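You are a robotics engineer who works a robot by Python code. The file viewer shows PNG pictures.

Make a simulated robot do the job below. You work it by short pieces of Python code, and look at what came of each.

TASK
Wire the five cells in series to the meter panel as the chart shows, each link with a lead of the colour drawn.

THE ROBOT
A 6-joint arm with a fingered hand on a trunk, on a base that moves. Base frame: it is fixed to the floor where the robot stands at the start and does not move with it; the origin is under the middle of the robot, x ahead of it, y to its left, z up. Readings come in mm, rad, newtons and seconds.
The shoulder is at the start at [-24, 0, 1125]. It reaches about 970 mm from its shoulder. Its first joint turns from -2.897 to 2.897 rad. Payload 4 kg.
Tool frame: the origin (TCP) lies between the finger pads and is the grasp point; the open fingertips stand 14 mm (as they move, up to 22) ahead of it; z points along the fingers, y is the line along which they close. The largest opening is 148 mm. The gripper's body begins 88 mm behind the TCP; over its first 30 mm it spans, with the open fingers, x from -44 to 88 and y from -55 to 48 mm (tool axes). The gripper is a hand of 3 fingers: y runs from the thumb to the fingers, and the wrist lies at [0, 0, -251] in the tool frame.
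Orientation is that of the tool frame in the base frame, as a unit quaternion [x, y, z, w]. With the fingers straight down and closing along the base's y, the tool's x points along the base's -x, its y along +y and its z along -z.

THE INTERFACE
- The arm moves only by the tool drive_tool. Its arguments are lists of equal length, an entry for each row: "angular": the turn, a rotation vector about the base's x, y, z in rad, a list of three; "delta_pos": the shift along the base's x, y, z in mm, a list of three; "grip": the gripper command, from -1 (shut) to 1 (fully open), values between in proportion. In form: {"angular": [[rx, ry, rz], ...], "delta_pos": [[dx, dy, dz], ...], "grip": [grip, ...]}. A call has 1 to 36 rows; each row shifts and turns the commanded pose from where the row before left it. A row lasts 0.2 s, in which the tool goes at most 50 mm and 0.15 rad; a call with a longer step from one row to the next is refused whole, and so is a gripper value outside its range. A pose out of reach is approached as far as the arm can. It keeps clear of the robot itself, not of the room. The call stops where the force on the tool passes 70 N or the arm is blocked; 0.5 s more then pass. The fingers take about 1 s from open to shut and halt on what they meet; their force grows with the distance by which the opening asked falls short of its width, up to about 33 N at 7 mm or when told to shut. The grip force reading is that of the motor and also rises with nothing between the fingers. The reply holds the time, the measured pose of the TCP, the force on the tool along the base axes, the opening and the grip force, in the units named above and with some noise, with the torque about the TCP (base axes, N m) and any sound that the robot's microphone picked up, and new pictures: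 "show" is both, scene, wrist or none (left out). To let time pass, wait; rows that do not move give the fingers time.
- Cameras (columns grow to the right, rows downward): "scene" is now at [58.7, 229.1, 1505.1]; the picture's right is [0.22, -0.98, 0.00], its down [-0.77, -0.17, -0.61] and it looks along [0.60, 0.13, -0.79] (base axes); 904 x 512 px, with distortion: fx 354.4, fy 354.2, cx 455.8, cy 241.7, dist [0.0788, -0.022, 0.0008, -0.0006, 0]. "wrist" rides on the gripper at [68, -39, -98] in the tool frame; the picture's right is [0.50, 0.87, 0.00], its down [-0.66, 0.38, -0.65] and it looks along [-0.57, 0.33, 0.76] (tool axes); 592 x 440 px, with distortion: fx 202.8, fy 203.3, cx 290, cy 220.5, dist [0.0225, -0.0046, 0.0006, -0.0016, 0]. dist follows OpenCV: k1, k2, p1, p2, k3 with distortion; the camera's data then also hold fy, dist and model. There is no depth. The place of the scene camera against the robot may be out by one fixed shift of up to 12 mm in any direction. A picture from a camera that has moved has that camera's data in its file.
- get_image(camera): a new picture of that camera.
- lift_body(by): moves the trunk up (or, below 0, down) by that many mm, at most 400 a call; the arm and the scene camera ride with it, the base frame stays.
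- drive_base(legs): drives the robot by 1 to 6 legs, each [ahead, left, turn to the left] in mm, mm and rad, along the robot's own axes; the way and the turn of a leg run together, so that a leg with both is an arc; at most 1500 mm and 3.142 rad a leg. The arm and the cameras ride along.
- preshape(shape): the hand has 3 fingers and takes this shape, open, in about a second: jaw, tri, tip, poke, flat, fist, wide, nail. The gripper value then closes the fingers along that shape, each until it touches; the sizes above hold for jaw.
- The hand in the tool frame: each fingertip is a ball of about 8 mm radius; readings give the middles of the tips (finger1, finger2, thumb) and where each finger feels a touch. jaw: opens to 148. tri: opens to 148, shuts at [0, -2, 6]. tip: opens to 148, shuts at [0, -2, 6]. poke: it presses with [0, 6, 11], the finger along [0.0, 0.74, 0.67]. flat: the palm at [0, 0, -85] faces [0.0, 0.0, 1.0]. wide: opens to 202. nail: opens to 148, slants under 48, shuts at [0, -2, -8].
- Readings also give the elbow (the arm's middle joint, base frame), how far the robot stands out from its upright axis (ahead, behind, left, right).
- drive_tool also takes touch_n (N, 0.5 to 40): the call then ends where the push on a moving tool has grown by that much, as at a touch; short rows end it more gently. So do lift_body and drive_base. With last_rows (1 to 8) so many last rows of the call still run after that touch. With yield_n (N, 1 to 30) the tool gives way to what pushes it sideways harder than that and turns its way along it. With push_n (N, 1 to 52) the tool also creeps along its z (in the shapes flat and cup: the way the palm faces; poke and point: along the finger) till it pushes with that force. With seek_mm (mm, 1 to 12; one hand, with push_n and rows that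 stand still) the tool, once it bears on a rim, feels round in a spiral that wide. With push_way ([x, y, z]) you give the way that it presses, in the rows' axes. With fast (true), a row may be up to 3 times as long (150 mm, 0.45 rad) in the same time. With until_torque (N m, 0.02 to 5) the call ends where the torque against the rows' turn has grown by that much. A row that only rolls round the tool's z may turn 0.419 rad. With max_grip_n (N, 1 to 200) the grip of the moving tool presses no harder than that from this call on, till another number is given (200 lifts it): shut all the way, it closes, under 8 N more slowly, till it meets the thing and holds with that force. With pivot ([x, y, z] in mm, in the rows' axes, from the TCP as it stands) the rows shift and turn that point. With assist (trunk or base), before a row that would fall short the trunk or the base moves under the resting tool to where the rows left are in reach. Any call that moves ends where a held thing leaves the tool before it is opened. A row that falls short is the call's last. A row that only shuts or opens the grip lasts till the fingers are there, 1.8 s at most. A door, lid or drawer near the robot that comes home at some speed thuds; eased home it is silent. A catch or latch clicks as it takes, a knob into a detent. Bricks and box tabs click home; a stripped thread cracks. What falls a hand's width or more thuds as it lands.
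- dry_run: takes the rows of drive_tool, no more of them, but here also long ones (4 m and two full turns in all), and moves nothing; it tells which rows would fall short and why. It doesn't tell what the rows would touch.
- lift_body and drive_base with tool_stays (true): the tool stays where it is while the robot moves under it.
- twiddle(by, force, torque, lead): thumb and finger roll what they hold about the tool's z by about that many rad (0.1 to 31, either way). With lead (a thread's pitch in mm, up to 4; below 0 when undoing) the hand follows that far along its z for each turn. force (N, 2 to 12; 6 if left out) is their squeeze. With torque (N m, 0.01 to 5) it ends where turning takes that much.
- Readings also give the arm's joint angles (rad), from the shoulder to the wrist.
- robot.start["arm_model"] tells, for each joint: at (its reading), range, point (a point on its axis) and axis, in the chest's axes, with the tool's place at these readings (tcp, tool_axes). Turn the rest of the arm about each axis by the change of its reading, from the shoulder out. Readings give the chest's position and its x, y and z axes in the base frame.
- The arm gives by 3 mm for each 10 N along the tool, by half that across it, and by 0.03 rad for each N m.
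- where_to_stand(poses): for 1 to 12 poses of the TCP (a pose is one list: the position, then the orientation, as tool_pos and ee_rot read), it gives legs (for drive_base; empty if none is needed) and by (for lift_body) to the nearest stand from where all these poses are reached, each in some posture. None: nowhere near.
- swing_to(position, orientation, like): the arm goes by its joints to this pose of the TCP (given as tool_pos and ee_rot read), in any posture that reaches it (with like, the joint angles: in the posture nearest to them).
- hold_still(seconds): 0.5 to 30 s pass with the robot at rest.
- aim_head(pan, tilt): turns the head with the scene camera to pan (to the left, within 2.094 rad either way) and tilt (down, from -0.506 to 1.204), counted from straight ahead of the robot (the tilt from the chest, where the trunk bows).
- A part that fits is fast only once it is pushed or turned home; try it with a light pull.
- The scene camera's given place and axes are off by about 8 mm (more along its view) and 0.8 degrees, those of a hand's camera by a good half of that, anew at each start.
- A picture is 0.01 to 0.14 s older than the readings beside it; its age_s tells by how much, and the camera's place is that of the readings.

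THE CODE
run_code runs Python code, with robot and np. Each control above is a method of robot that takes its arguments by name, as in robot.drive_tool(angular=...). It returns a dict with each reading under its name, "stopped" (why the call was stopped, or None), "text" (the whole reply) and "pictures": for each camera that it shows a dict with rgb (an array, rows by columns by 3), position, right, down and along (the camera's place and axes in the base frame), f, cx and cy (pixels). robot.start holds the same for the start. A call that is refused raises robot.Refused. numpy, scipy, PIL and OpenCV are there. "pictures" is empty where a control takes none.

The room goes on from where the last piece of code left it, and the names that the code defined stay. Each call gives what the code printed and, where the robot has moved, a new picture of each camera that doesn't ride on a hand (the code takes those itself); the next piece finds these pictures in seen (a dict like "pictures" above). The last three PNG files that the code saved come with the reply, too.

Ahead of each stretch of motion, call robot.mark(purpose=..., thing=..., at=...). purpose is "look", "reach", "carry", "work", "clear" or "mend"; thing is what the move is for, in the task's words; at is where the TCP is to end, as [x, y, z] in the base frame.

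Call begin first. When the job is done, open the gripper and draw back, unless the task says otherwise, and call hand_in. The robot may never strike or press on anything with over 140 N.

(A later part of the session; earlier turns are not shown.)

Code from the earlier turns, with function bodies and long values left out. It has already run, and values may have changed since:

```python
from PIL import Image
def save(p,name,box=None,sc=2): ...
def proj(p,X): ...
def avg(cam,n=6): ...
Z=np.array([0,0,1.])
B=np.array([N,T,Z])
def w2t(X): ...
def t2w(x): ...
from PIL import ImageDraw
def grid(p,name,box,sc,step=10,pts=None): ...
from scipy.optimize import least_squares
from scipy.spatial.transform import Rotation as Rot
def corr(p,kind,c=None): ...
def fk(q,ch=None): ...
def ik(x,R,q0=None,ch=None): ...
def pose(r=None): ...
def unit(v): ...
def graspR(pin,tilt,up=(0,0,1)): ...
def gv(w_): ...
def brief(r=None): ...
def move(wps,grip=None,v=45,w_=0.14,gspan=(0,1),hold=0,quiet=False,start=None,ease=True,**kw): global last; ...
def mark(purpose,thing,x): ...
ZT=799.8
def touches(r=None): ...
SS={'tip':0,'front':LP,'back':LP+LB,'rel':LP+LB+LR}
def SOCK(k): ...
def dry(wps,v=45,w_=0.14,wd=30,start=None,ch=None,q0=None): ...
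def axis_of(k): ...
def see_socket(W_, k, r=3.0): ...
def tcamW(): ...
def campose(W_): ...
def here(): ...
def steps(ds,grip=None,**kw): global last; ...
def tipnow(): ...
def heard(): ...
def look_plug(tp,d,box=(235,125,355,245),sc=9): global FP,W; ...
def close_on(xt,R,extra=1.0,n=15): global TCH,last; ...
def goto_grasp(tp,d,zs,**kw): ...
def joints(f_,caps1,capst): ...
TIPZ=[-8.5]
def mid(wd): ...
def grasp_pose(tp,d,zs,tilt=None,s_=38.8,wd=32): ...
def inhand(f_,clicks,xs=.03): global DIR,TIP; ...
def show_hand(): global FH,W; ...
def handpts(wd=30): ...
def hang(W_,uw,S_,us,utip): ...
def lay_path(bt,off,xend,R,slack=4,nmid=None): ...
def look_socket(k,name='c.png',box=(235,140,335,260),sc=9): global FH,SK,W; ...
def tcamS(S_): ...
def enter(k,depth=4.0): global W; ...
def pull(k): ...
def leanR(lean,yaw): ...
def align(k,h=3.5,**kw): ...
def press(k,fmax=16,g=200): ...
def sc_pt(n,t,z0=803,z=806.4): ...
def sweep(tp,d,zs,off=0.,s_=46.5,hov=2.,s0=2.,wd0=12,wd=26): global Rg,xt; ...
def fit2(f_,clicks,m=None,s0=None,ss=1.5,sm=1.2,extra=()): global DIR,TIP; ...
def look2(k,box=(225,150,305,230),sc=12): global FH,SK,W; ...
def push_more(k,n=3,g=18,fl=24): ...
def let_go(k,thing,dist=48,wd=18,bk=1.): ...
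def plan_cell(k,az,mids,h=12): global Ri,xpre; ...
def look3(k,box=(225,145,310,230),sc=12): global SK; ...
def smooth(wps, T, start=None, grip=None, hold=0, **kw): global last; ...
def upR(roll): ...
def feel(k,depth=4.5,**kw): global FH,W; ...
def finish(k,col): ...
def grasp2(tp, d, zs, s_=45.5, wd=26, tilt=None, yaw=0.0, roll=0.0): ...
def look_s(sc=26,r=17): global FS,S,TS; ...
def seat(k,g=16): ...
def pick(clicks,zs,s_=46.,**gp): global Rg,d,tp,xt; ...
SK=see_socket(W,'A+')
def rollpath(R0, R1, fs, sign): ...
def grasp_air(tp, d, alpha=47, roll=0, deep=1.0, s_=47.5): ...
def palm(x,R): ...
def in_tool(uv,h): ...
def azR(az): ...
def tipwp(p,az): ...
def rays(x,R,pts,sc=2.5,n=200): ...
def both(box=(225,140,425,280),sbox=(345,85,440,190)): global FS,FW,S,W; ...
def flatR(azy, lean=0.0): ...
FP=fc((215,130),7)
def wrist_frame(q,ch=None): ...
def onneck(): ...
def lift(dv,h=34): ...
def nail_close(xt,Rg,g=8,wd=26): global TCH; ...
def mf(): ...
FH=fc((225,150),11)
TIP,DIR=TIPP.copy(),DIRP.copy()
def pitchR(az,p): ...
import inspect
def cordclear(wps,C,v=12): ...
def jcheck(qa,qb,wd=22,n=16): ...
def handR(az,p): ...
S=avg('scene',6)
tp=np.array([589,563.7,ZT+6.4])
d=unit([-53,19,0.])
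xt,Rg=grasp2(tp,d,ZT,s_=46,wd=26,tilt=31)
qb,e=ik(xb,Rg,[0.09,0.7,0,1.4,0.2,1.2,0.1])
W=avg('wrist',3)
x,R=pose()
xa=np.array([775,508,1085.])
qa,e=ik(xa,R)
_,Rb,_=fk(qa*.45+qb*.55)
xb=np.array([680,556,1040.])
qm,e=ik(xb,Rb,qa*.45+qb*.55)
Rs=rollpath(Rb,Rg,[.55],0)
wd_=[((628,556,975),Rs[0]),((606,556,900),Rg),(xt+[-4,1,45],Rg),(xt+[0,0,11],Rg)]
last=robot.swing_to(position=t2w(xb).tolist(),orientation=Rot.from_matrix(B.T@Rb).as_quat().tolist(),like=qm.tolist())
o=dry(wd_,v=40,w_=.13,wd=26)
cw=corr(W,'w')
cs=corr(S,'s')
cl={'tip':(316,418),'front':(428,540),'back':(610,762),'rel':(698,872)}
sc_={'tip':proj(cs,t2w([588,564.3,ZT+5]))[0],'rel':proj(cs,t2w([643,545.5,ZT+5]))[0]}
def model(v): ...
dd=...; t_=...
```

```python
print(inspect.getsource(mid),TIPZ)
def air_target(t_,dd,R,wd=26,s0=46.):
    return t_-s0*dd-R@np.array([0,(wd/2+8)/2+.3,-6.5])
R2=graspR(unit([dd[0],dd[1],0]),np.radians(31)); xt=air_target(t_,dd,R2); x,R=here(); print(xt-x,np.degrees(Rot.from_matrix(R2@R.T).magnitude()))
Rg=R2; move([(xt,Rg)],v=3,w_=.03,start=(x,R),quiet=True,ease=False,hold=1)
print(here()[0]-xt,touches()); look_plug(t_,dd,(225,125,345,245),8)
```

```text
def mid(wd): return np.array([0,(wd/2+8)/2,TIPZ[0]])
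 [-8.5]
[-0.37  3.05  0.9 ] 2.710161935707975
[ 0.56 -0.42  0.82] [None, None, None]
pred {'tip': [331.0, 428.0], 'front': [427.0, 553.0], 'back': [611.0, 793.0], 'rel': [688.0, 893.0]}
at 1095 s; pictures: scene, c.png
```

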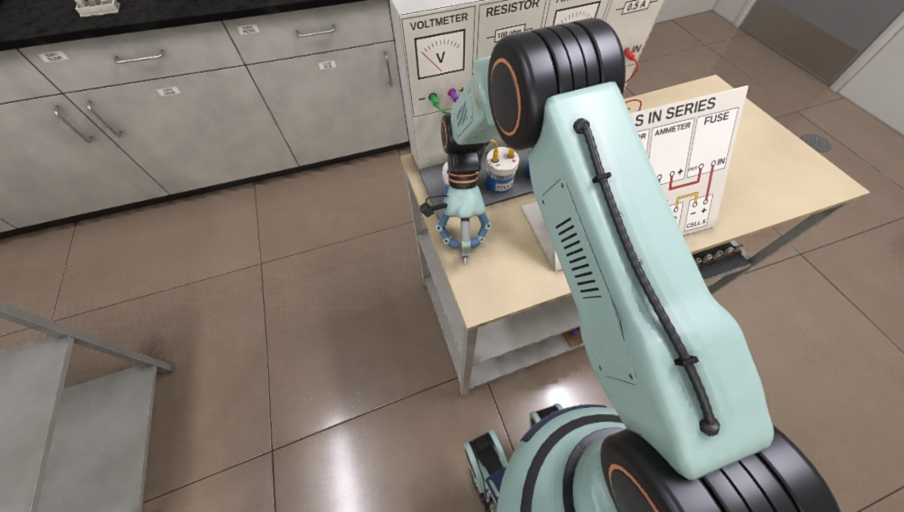

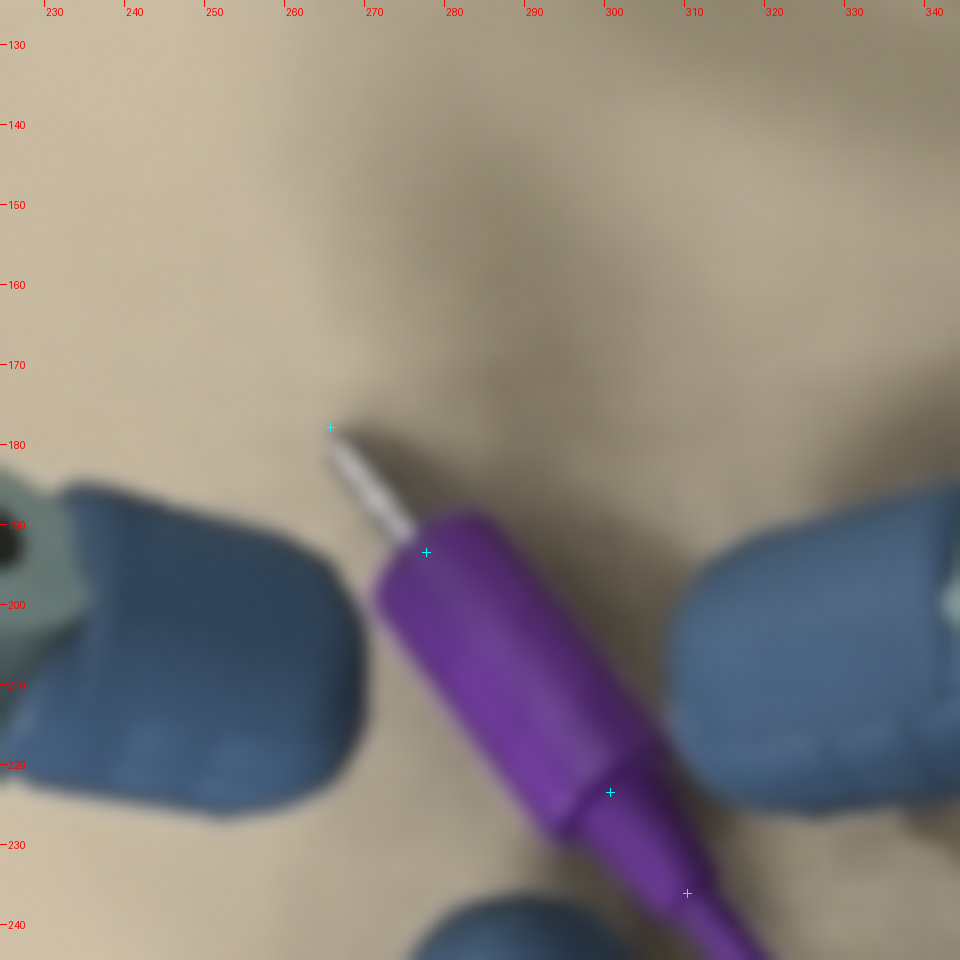

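```python
W=avg('wrist',8); cw=corr(W,'w'); rgb=W['rgb'].astype(float)
pur=np.minimum(rgb[...,0],rgb[...,2])/np.maximum(rgb[...,1],1)
def outline(t_,dd,r=6.4):
    e1=unit(np.cross(dd,Z)); e2=np.cross(dd,e1); a=np.linspace(0,2*np.pi,40); ring=np.outer(np.cos(a),e1)+np.outer(np.sin(a),e2)
    return [proj(cw,t2w(t_-dd*s+rr*ring)) for s,rr in ((0,1.),(15.5,r),(42,r),(42,4.2),(52,2.6))]
cl={'tip':(332,438),'front':(432,562),'back':(612,790),'rel':(688,900)}
ims=[]
for p in (8,14,20):
    def res(v):
        t2,d2=model([v[0],v[1],v[2],np.radians(p)]); return np.concatenate([(proj(cw,t2w(t2-d2*SS[k]))[0]-FP(*a))/.6 for k,a in cl.items()])
    s_=least_squares(res,[603,558,2.8]); t2,d2=model([*s_.x,np.radians(p)]); print(p,'chi2 %.1f'%(2*s_.cost),'neck',t2-46*d2)
    box=(255,168,325,248); sc=7; im=Image.fromarray(np.clip(255*(rgb/255)**.75,0,255).astype(np.uint8)).crop(box).resize((70*sc,80*sc),Image.BICUBIC); dr=ImageDraw.Draw(im)
    for o_ in outline(t2,d2): dr.line([tuple(a) for a in (o_+.5-box[:2])*sc],fill=(255,255,0))
    ims.append(np.array(im))
Image.fromarray(np.hstack(ims)).save('c.png')
```

```text
8 chi2 56.6 neck [629.9  547.57 810.38]
14 chi2 23.2 neck [630.14 549.75 813.39]
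20 chi2 3.7 neck [630.4  552.25 817.02]
at 1095 s; pictures: c.png
```

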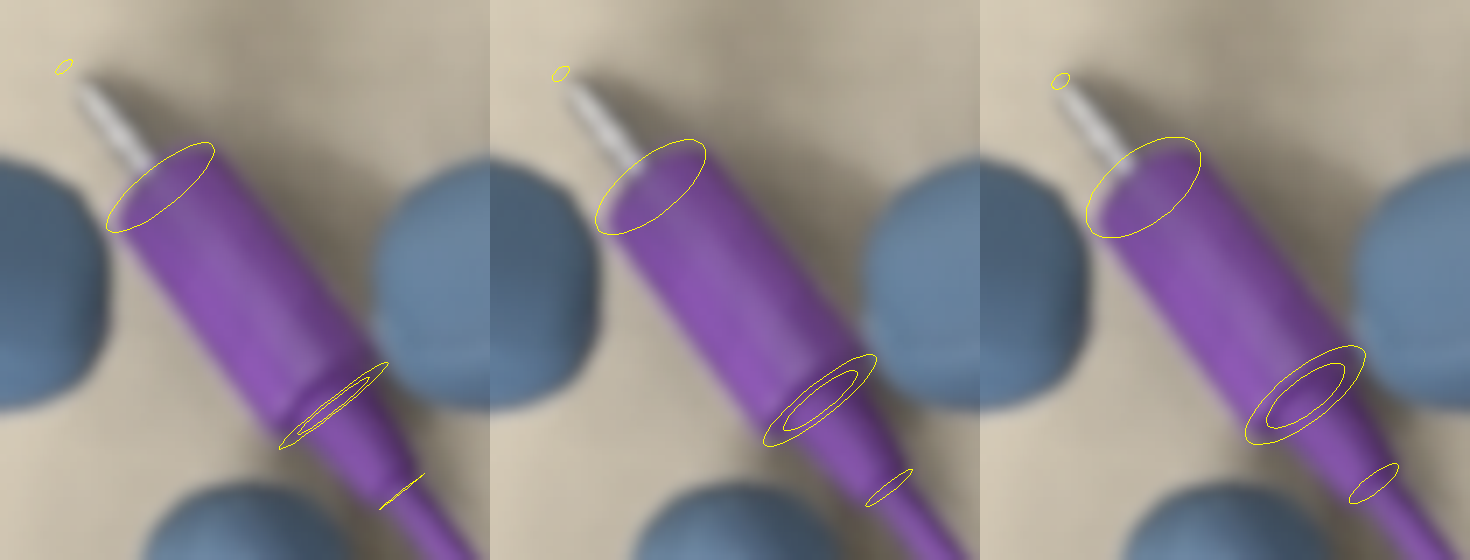

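```python
x,R=here(); xt=air_target(t_+[.2,0,0],dd,Rg)+[0,0,-1.]; e=xt-x; print(e); wd=26
d3=(Rg@np.array([0,(wd/2+8)/2-5,0]))/3
steps([d3+e*.6,d3+e*.4,d3,0*d3],grip=[gv(wd*.73),gv(wd*.46),gv(6),-1.],max_grip_n=8); print('closed',last['fingertips'],touches(),last['gripper_force'],w2t(last['force'])); TCH=[]
print(onneck()); show_hand()
```

```text
[-0.36  0.42 -1.82]
closed [[9.9, 5.5, -8.5], [-9.7, 4.4, -7.5], [-0.2, -10.1, -10.1]] [[2.7, 6.1, -1.7], [-3.1, 5.0, -2.3], [0.3, -4.4, -2.7]] 7.7 [ 0.07 -0.27  0.8 ]
True
at 1097 s; pictures: scene, c.png
```

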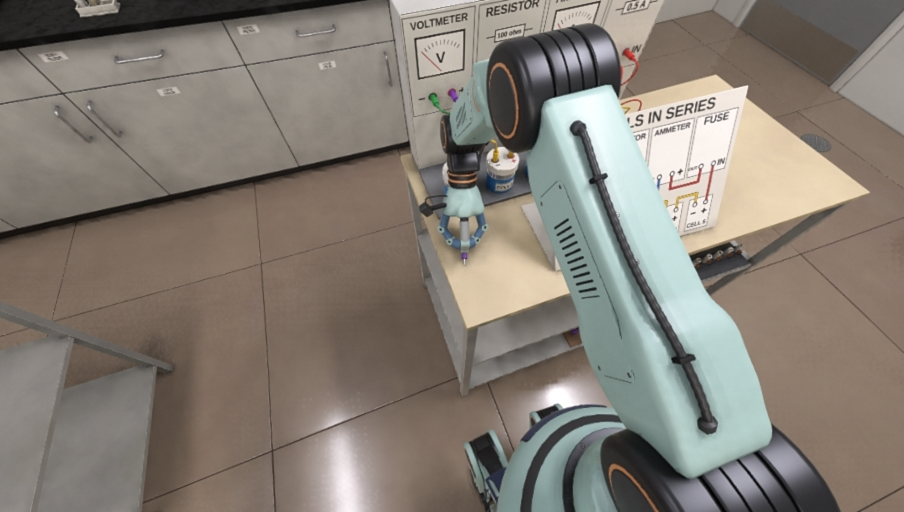

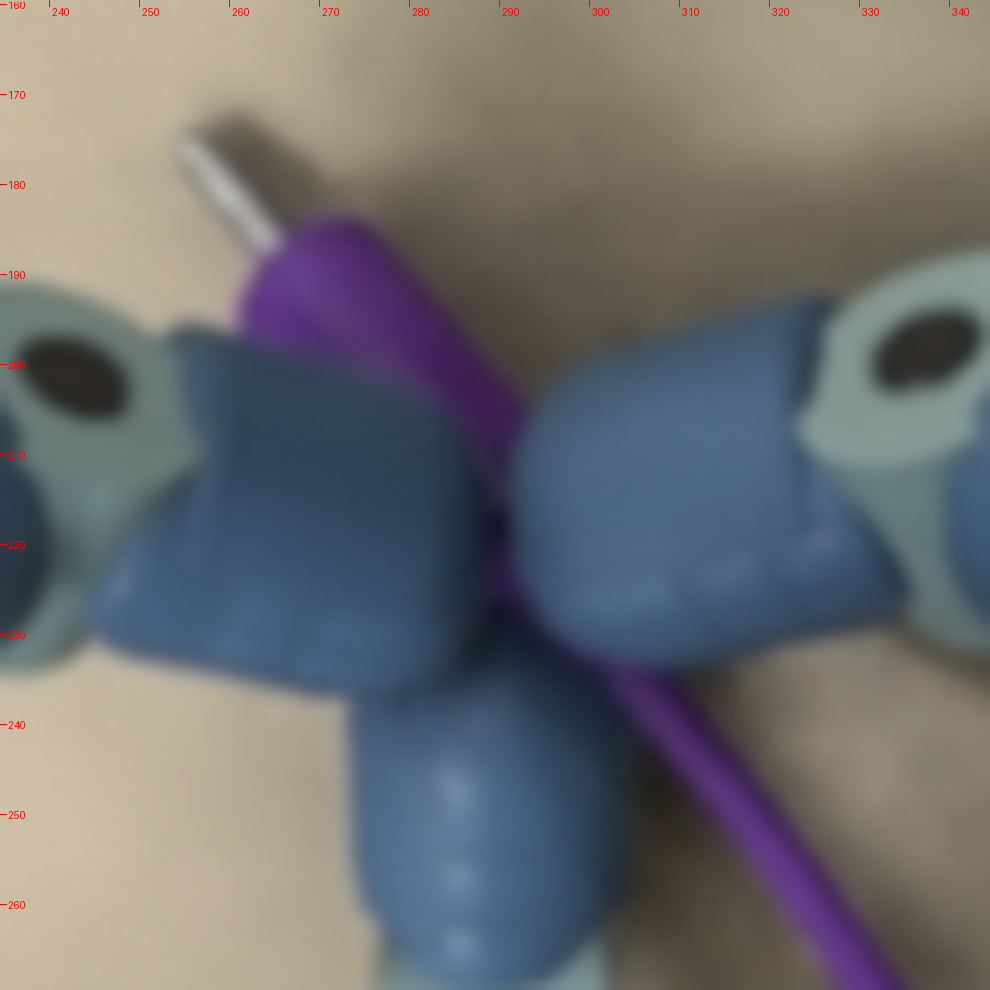

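```python
Ru=upR(-38); mark('carry','purple lead to socket D',SOCK('D')+[-9,0,0]-Ru@TIP)
lift((3,0))
x,R=pose(); Rs=rollpath(R,Ru,[.1,.35,.6,.85],1)
wps=[((612,550,940),Rs[0]),((606,540,1055),Rs[1]),((640,500,1150),Rs[2]),((714,420,1165),Rs[3]),((790,345,1100),Ru)]
o=dry(wps,v=40,w_=.13,wd=8)
```

```text
t=1098.4 x [627.41 555.3  846.8 ] z [-0.493, 0.15, -0.857] y [0.819, -0.251, -0.515] F [0.72 0.61 0.  ] w 4.7 gf 8.8 tips [[8.3, 4.4, -8.5], [-8.9, 3.9, -8.5], [0.2, -7.2, -10.5]] stop None
  | touch: [[3.1, 3.6, -4.3], [-3.5, 2.4, -4.1], [-0.3, -1.4, -5.4]]
  | joints allow a turn about the tool's z of: [2.793, -3.142]
  | stops so far: 1
roll 171 tilt 85
rows 27 ikerr 0.0 maxdq 0.12 chart fore/hand 146 101 q min [0.02, 0.03, 1.41, 0.15, 0.89, 0.19] max [0.59, 0.88, 1.9, 1.53, 1.25, 1.87] end [0.59, 0.46, 1.72, 1.53, 0.9, 1.87]
{'panel': (84, 11, 27), 'chart': (48, 4, 27), 'table': (43, 0, 0), 'lids': (30, 17, 0), 'plugs': (41, 18, 0)}
every row is in reach
at 1098 s; pictures: scene, c.png
```

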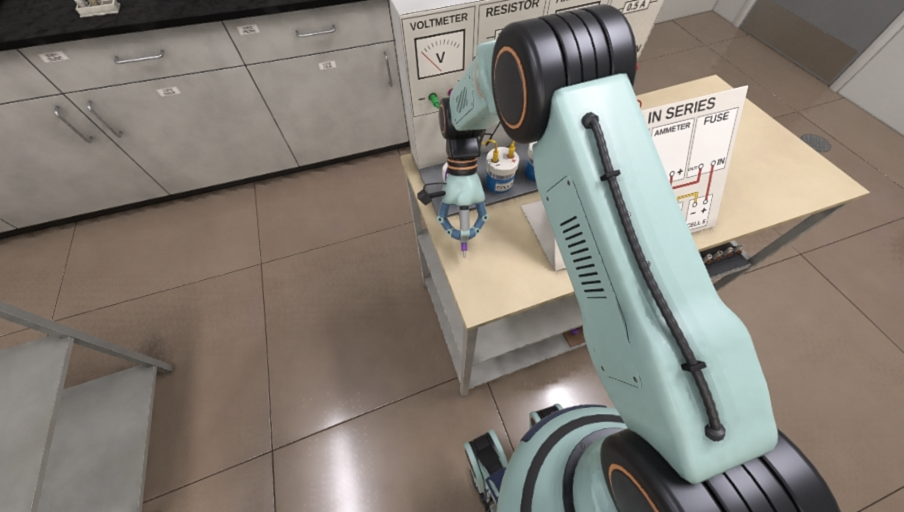

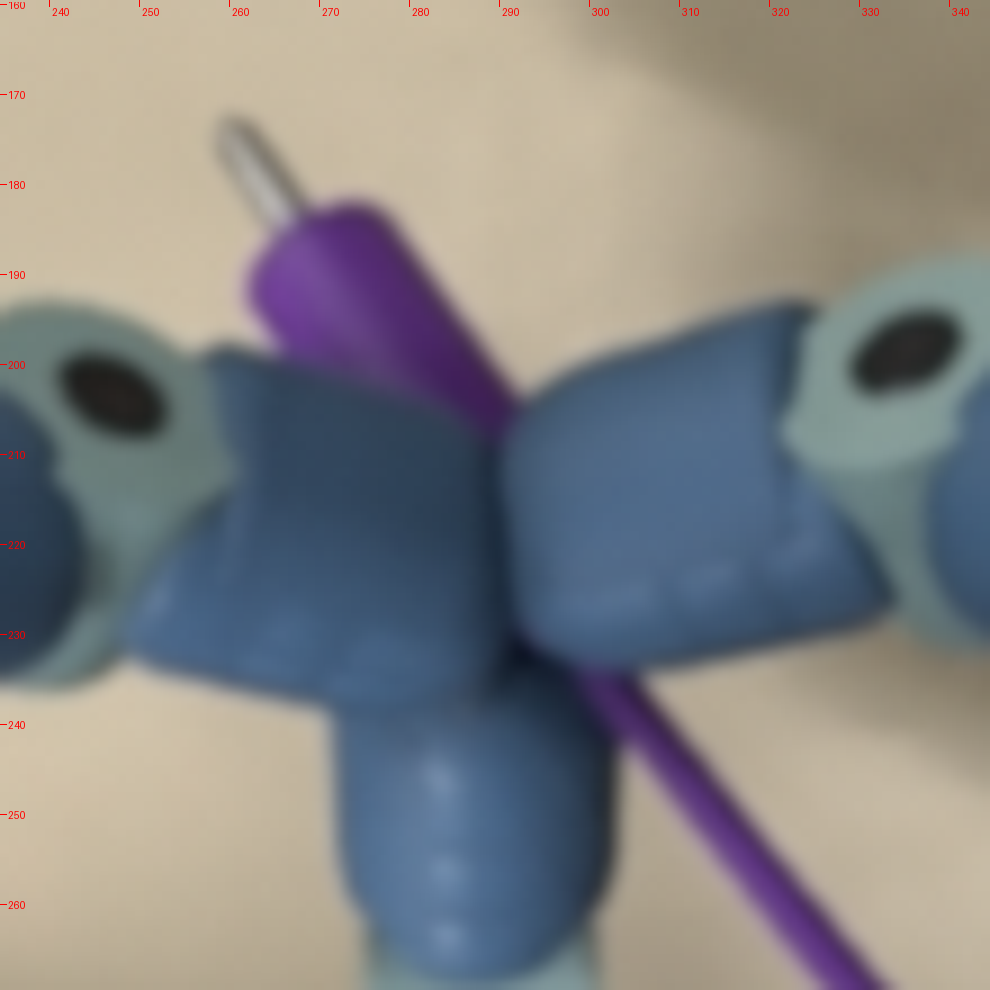

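```python
fit2(FH,{'tip':(228,122),'front':(318,255)},s0=47.5,ss=.8)
wps[-1]=((795,343,1090),Ru)
o=dry(wps,v=40,w_=.13,wd=8)
move(wps,v=36,w_=.12,hold=1)
W=avg('wrist',3); save(W,'w.png',(0,0,592,440),2); show_hand()
S=avg('scene',4); grid(S,'s.png',(410,10,610,180),5,10)
```

```text
tip [ -1.23 -23.31  35.2 ] dir [-0.022, -0.557, 0.83] alpha 33.9 res [ 0.1  0.1 -0.2 -0.2  0.  -0.1  0.1  0.1 -0.1] sd [0.67 0.38 1.  ]
s 47.4
rows 27 ikerr 0.0 maxdq 0.12 chart fore/hand 146 95 q min [0.02, 0.03, 1.41, 0.15, 0.89, 0.19] max [0.59, 0.88, 1.9, 1.54, 1.25, 1.86] end [0.59, 0.49, 1.71, 1.54, 0.9, 1.86]
{'panel': (79, 11, 27), 'chart': (44, 4, 27), 'table': (43, 0, 0), 'lids': (30, 17, 0), 'plugs': (41, 18, 0)}
every row is in reach
t=1105.0 x [ 792.65  343.81 1090.6 ] z [0.783, 0.384, -0.49] y [-0.621, 0.533, -0.574] F [-0.5   0.53 -0.7 ] w 4.6 gf 9.0 tips [[8.3, 4.4, -8.5], [-8.9, 3.9, -8.5], [0.2, -7.2, -10.5]] stop None
  | touch: [[3.0, 3.1, -3.8], [-3.5, 3.4, -3.9], [0.3, -2.6, -5.0]]
  | joints allow a turn about the tool's z of: [1.047, -4.887]
  | stops so far: 1
at 1105 s; pictures: scene, w.png, c.png, s.png
```

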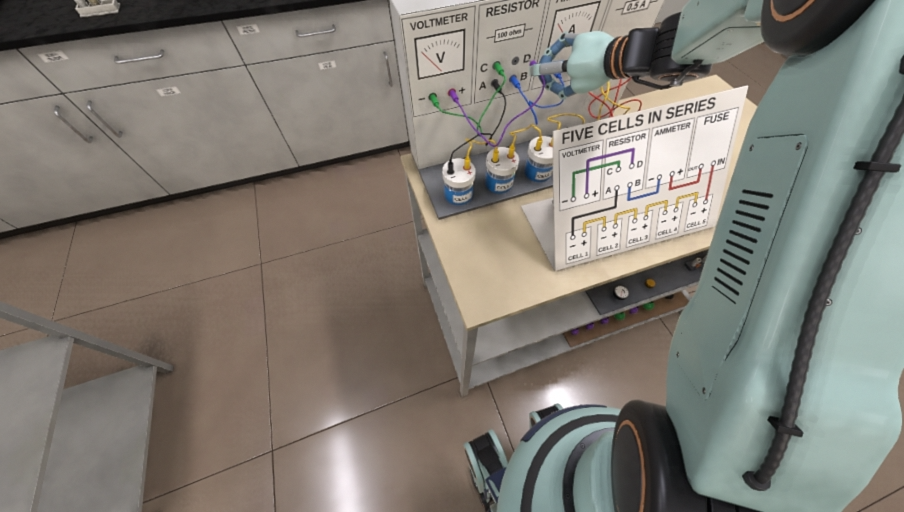

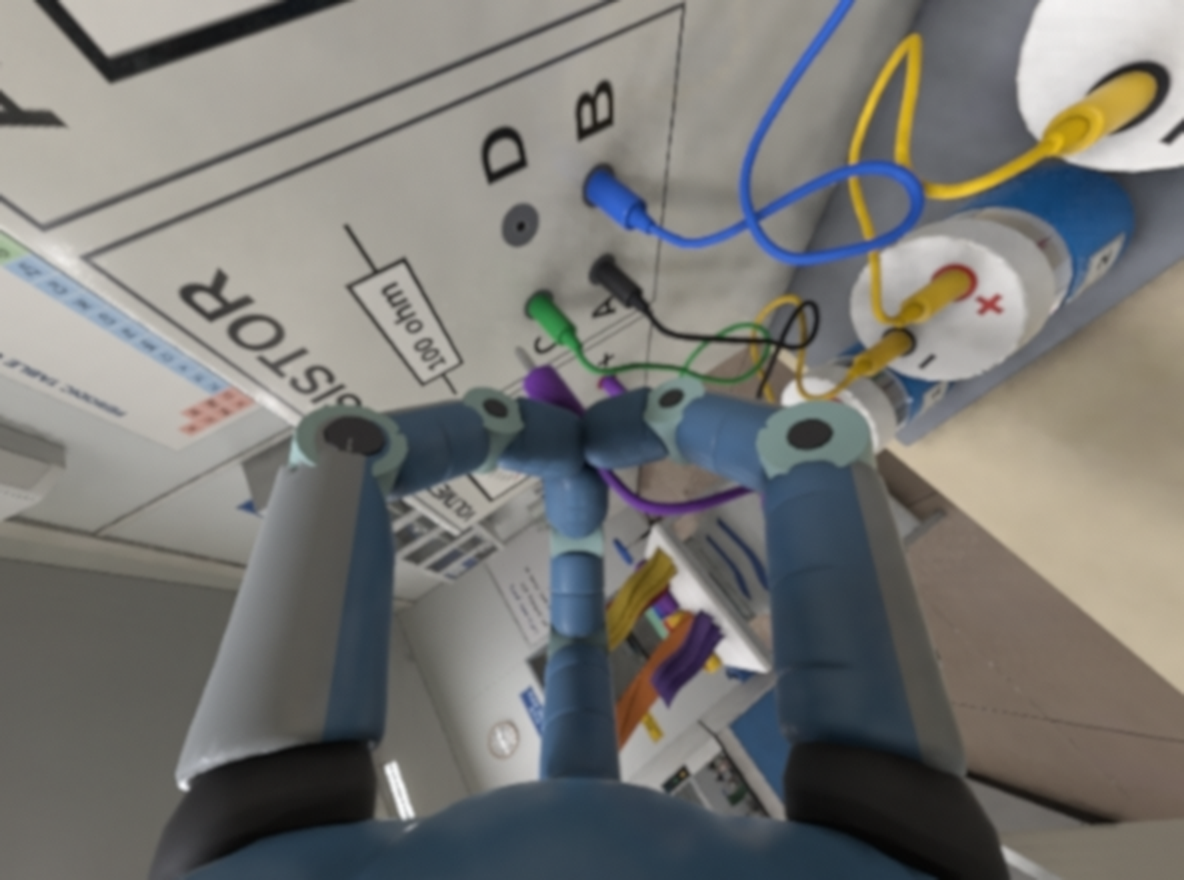

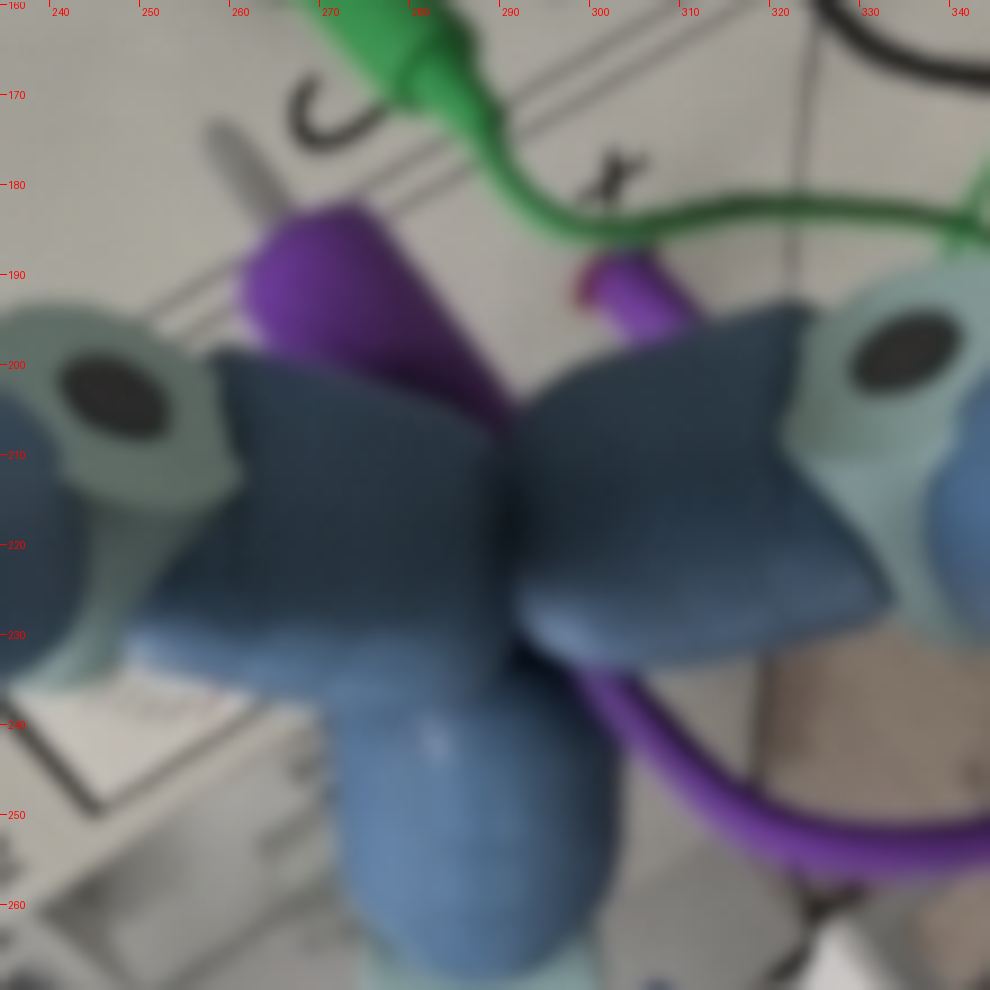

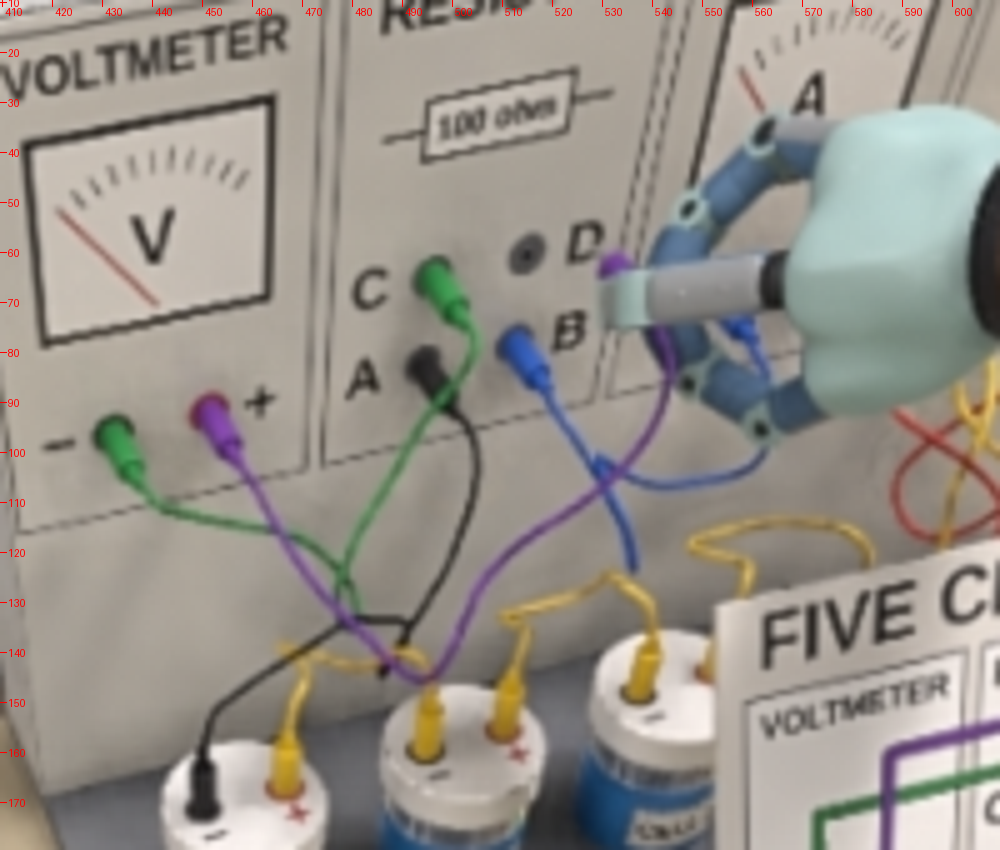

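```python
fit2(FH,{'tip':(215,125),'front':(305,255)},s0=47.5,ss=.8)
Ru=upR(-38); xp=SOCK('D')+[-9,0,0]-Ru@TIP
wps=[((818,340,1064),Ru),(xp,Ru)]
o=dry(wps,v=14,wd=8)
move(wps,v=14,hold=2)
look3('D')
```

```text
tip [ -1.85 -24.17  34.95] dir [-0.034, -0.574, 0.818] alpha 35.1 res [-0.1  0.   0.2 -0.  -0.  -0.1 -0.1 -0.1  0.1] sd [0.67 0.38 1.01]
s 47.5
rows 6 ikerr 0.0 maxdq 0.04 chart fore/hand 112 78 q min [0.54, 0.48, 1.62, 1.54, 0.85, 1.74] max [0.59, 0.62, 1.71, 1.68, 0.9, 1.86] end [0.54, 0.62, 1.62, 1.68, 0.85, 1.75]
{'panel': (38, 11, 6), 'chart': (41, 4, 1), 'table': (218, 2, 6), 'lids': (118, 2, 6), 'plugs': (31, 0, 6)}
every row is in reach
t=1106.8 x [ 838.49  339.78 1054.1 ] z [0.819, 0.354, -0.452] y [-0.573, 0.547, -0.61] F [ 0.17 -0.1   0.1 ] w 4.6 gf 8.8 tips [[8.3, 4.4, -8.5], [-8.9, 3.9, -8.5], [0.2, -7.2, -10.5]] stop None
  | mean force: [0.28, -0.56, 0.0]
  | touch: [[2.9, 3.2, -3.8], [-2.8, 2.8, -4.1], [0.3, -2.2, -5.3]]
  | joints allow a turn about the tool's z of: [1.222, -4.712]
  | stops so far: 1
socket [ 889.34  342.59 1054.4 ] off [ 0.   1.5 -0.2] [[2.9, 3.2, -3.8], [-2.8, 2.8, -4.1], [0.3, -2.2, -5.3]]
pred [[406.0, 347.0], [529.0, 520.0], [771.0, 860.0], [874.0, 1006.0]] sock [[357.0, 302.0]] tip-SK [-8.85 -4.06 -0.05]
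at 1107 s; pictures: scene, c.png
```

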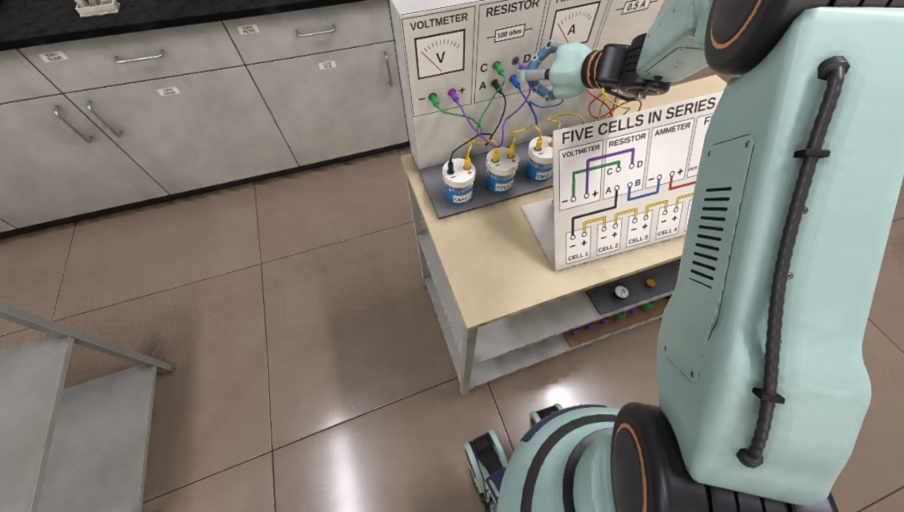

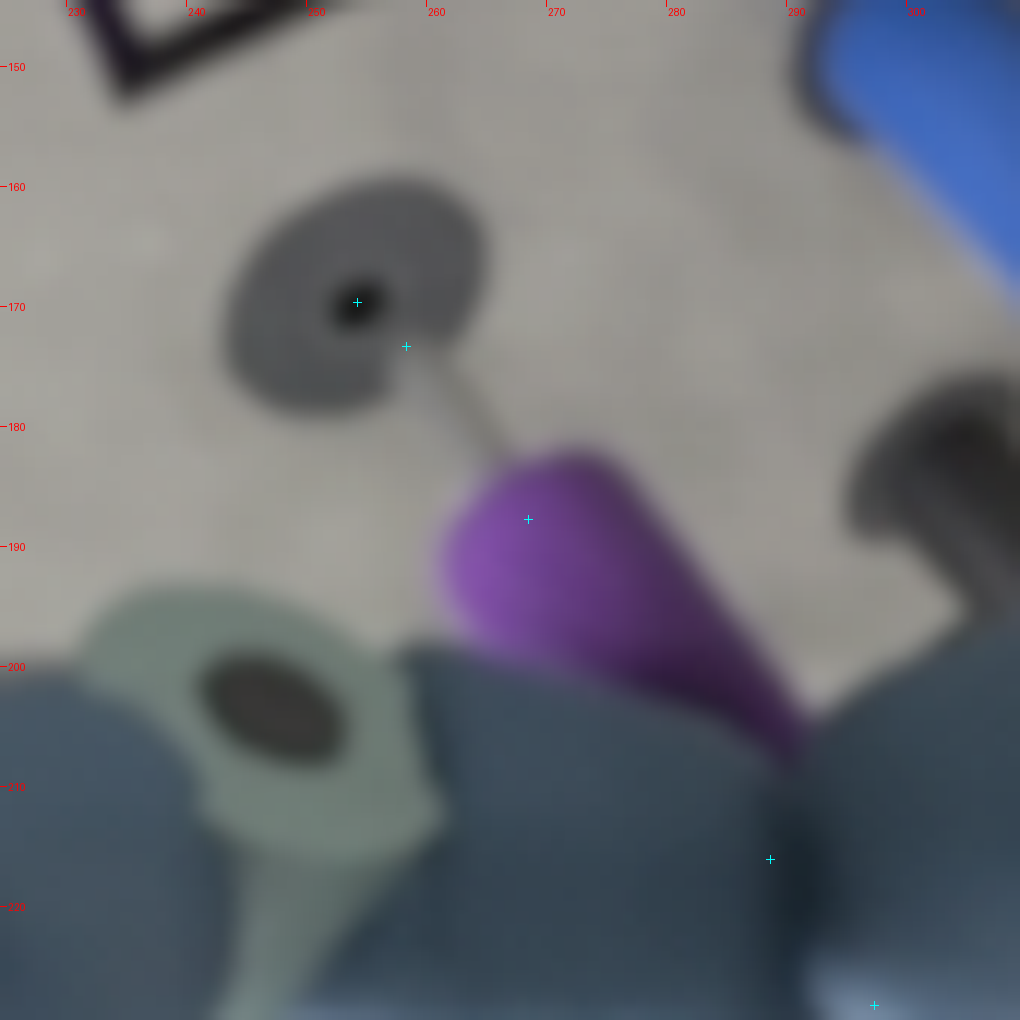

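```python
fit2(FH,{'tip':(406,347),'front':(531,520)},s0=47.3,ss=.8)
mark('work','purple lead into socket D',SK+[15.5,0,0]-Ru@TIP)
feel('D')
```

```text
tip [ -1.72 -24.19  34.68] dir [-0.037, -0.576, 0.817] alpha 35.3 res [ 0.   0.  -0.1 -0.   0.   0.   0.   0.  -0. ] sd [0.67 0.38 1.  ]
s 47.3
lat [0.   4.26 0.  ] h 9.1
tip-socket [ 4.67  0.02 -0.71] F [-2.02 -0.06 -0.8 ] None [[3.0, 4.5, -4.3], [-2.8, 3.7, -3.8], [-0.4, -1.7, -5.0]]
at 1109 s; pictures: scene, c.png
```

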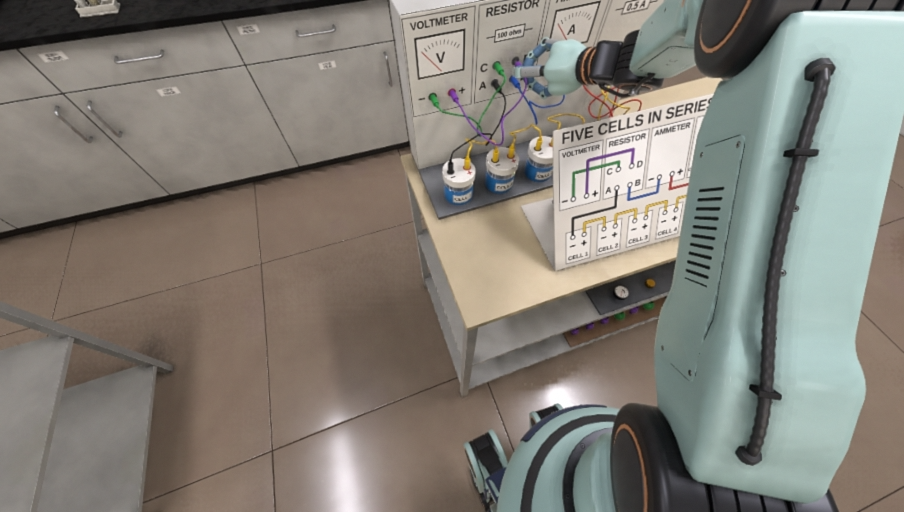

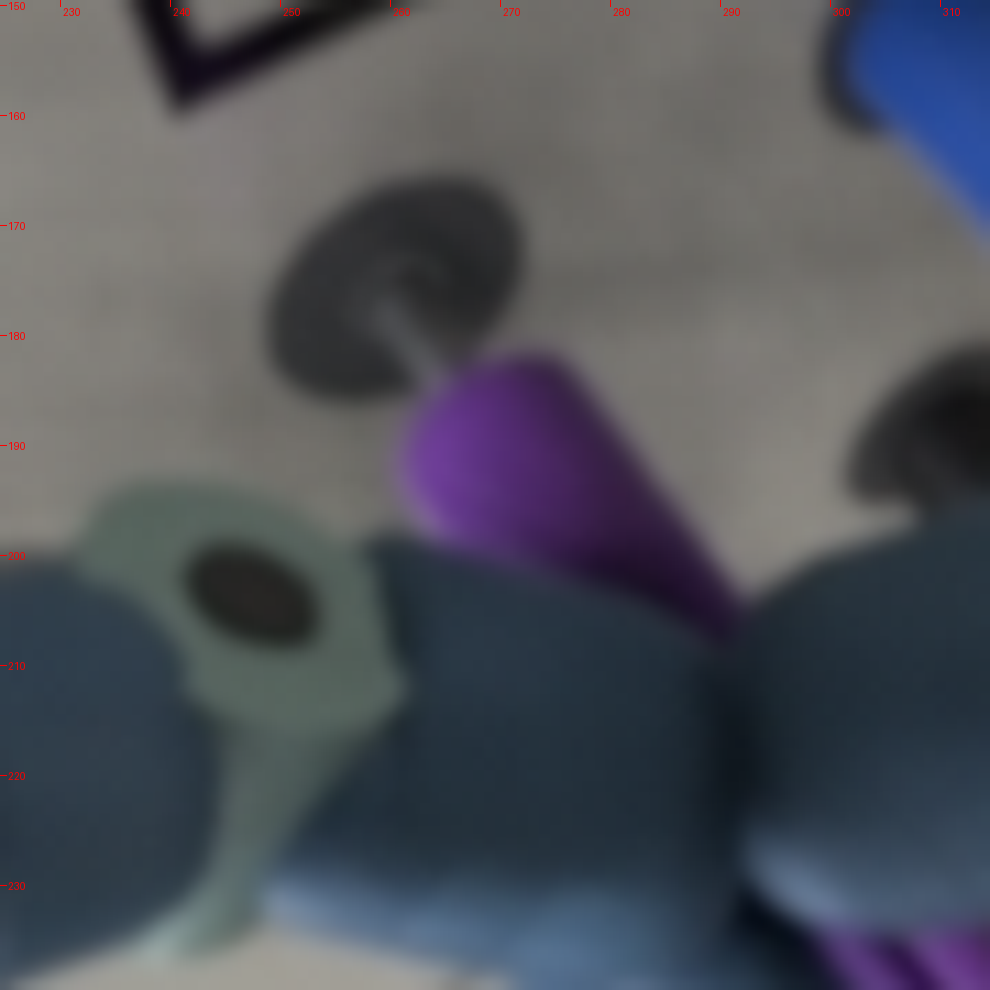

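```python
finish('D','purple')
S=avg('scene',4); grid(S,'s.png',(410,0,610,180),5,10)
W=avg('wrist',3); save(W,'w2.png',(0,0,592,440),2)
```

```text
depth 14.9 F [-8.41 -1.34  0.2 ] None ['heard: snap'] [[2.3, 2.4, -3.2], [-2.6, 3.6, -2.7], [-0.2, -0.6, -4.8]]
snap True
pull 4.1 N, moved 0.8 []
True
at 1113 s; pictures: scene, w.png, s.png, w2.png
```

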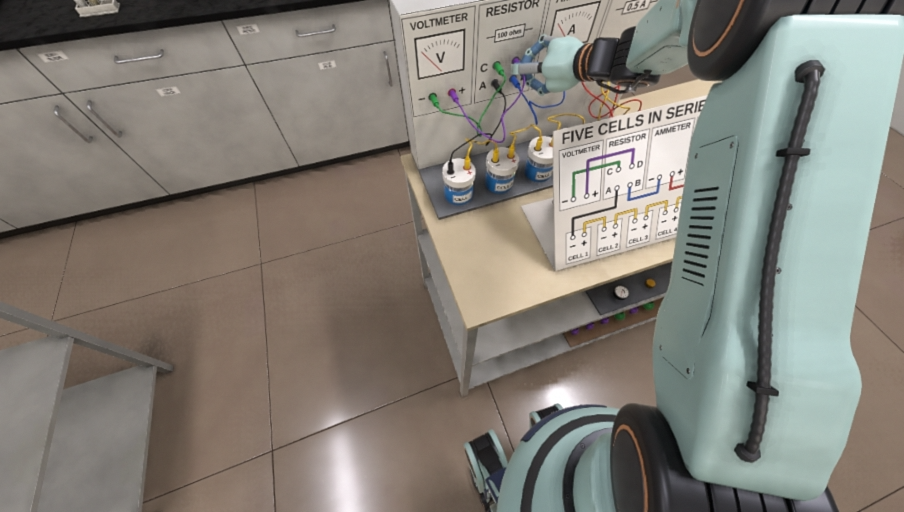

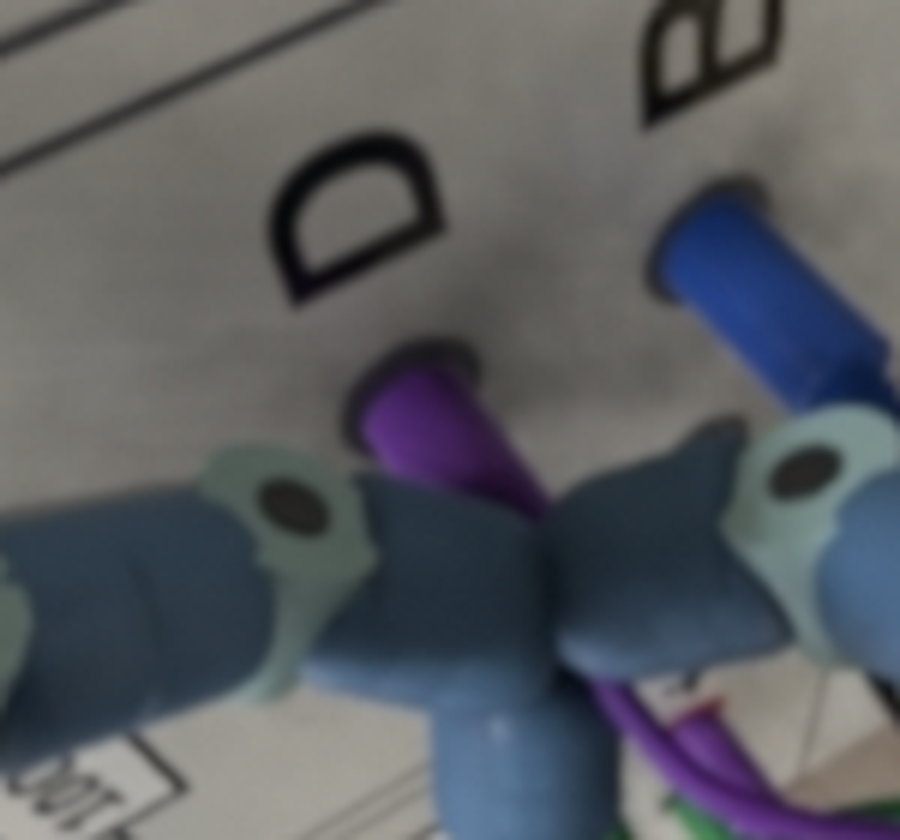

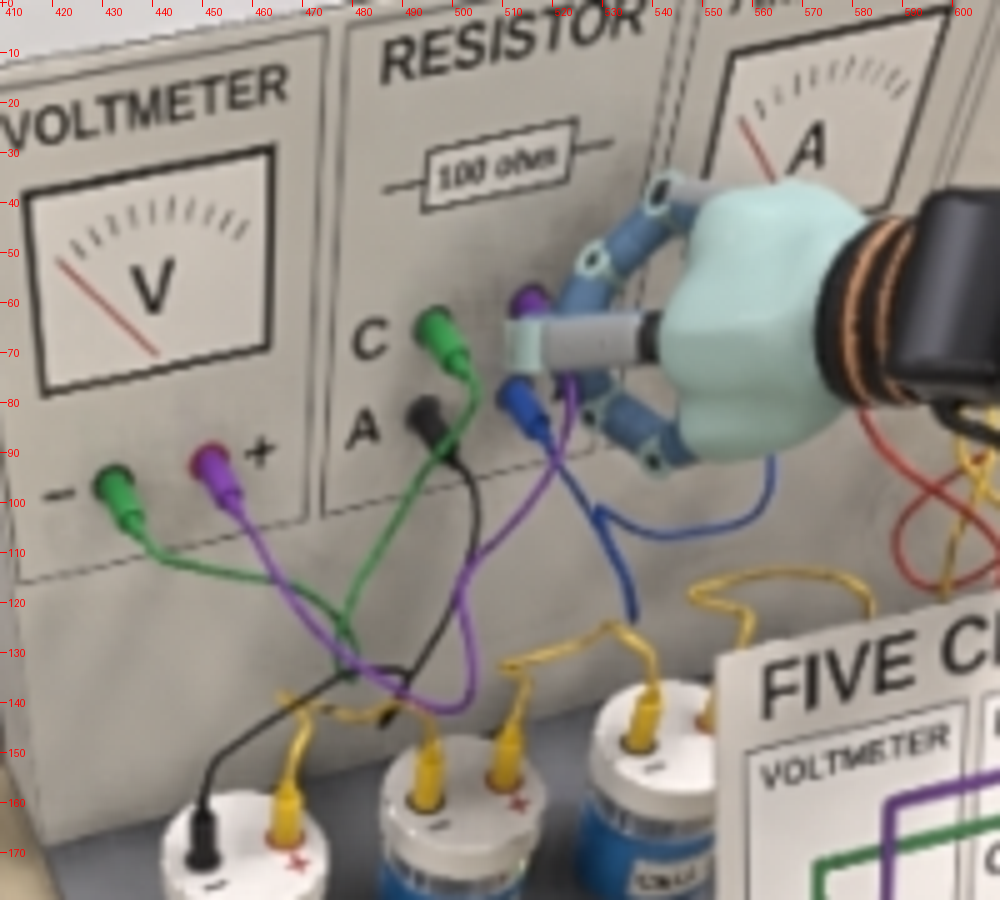

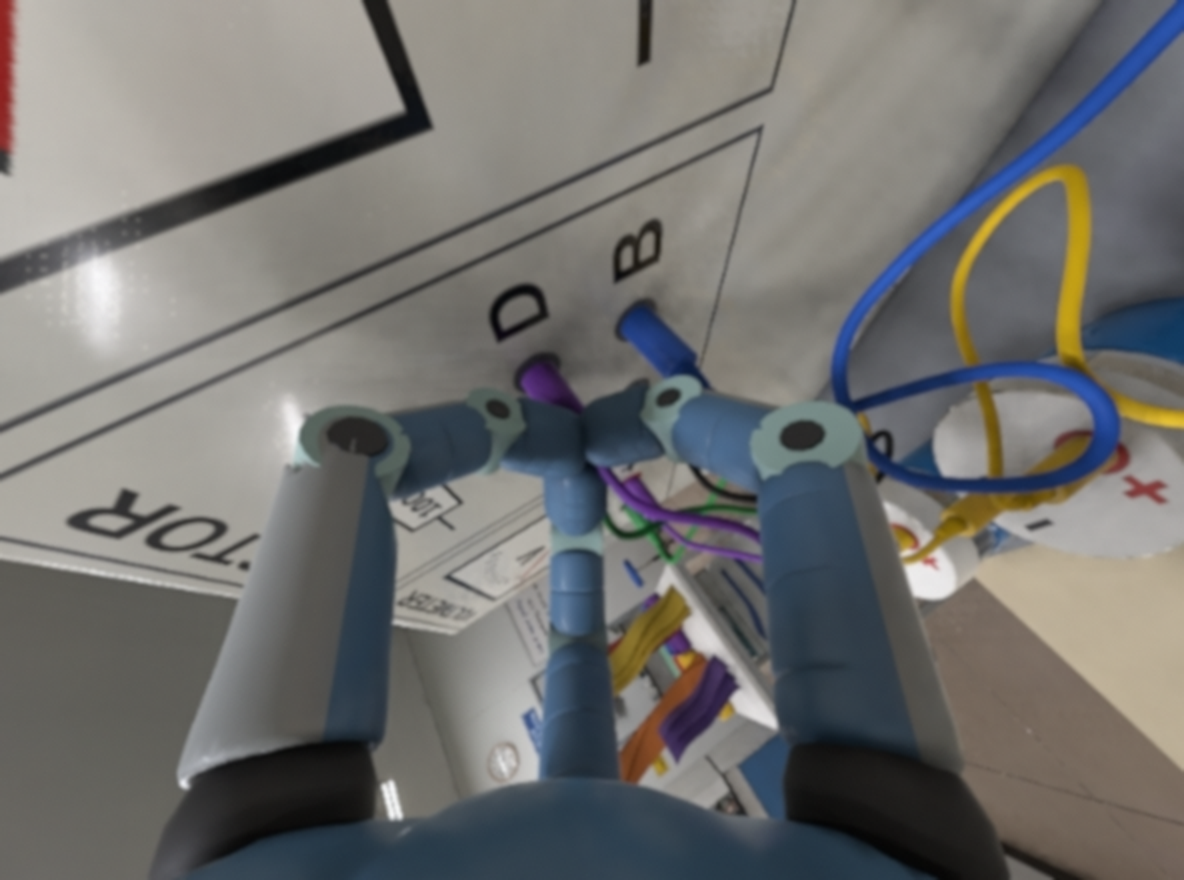

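```python
w0=let_go('D','purple lead',52,wd=20,bk=1.6); o=dry(w0,v=16,wd=20); move(w0,v=16)
W=avg('wrist',3); save(W,'w.png',(0,0,592,440),2); print(touches())
```

```text
rows 5 ikerr 0.0 maxdq 0.04 chart fore/hand 109 82 q min [0.51, 0.56, 1.53, 1.65, 0.83, 1.75] max [0.58, 0.66, 1.67, 1.65, 0.89, 1.81] end [0.58, 0.56, 1.67, 1.65, 0.89, 1.75]
{'panel': (10, 11, 0), 'chart': (44, 18, 5), 'table': (215, 2, 0), 'lids': (115, 2, 0), 'plugs': (0, 0, 0)}
every row is in reach
t=1116.1 x [ 811.78  329.07 1068.8 ] z [0.818, 0.353, -0.454] y [-0.574, 0.547, -0.609] F [-0.18  1.05 -0.2 ] w 20.4 gf 0.2 tips [[16.5, 9.0, -7.9], [-16.4, 9.5, -8.1], [-0.5, -18.1, -8.1]] stop None
  | joints allow a turn about the tool's z of: [1.222, -4.712]
  | stops so far: 1
[None, None, None]
at 1116 s; pictures: scene, w.png
```

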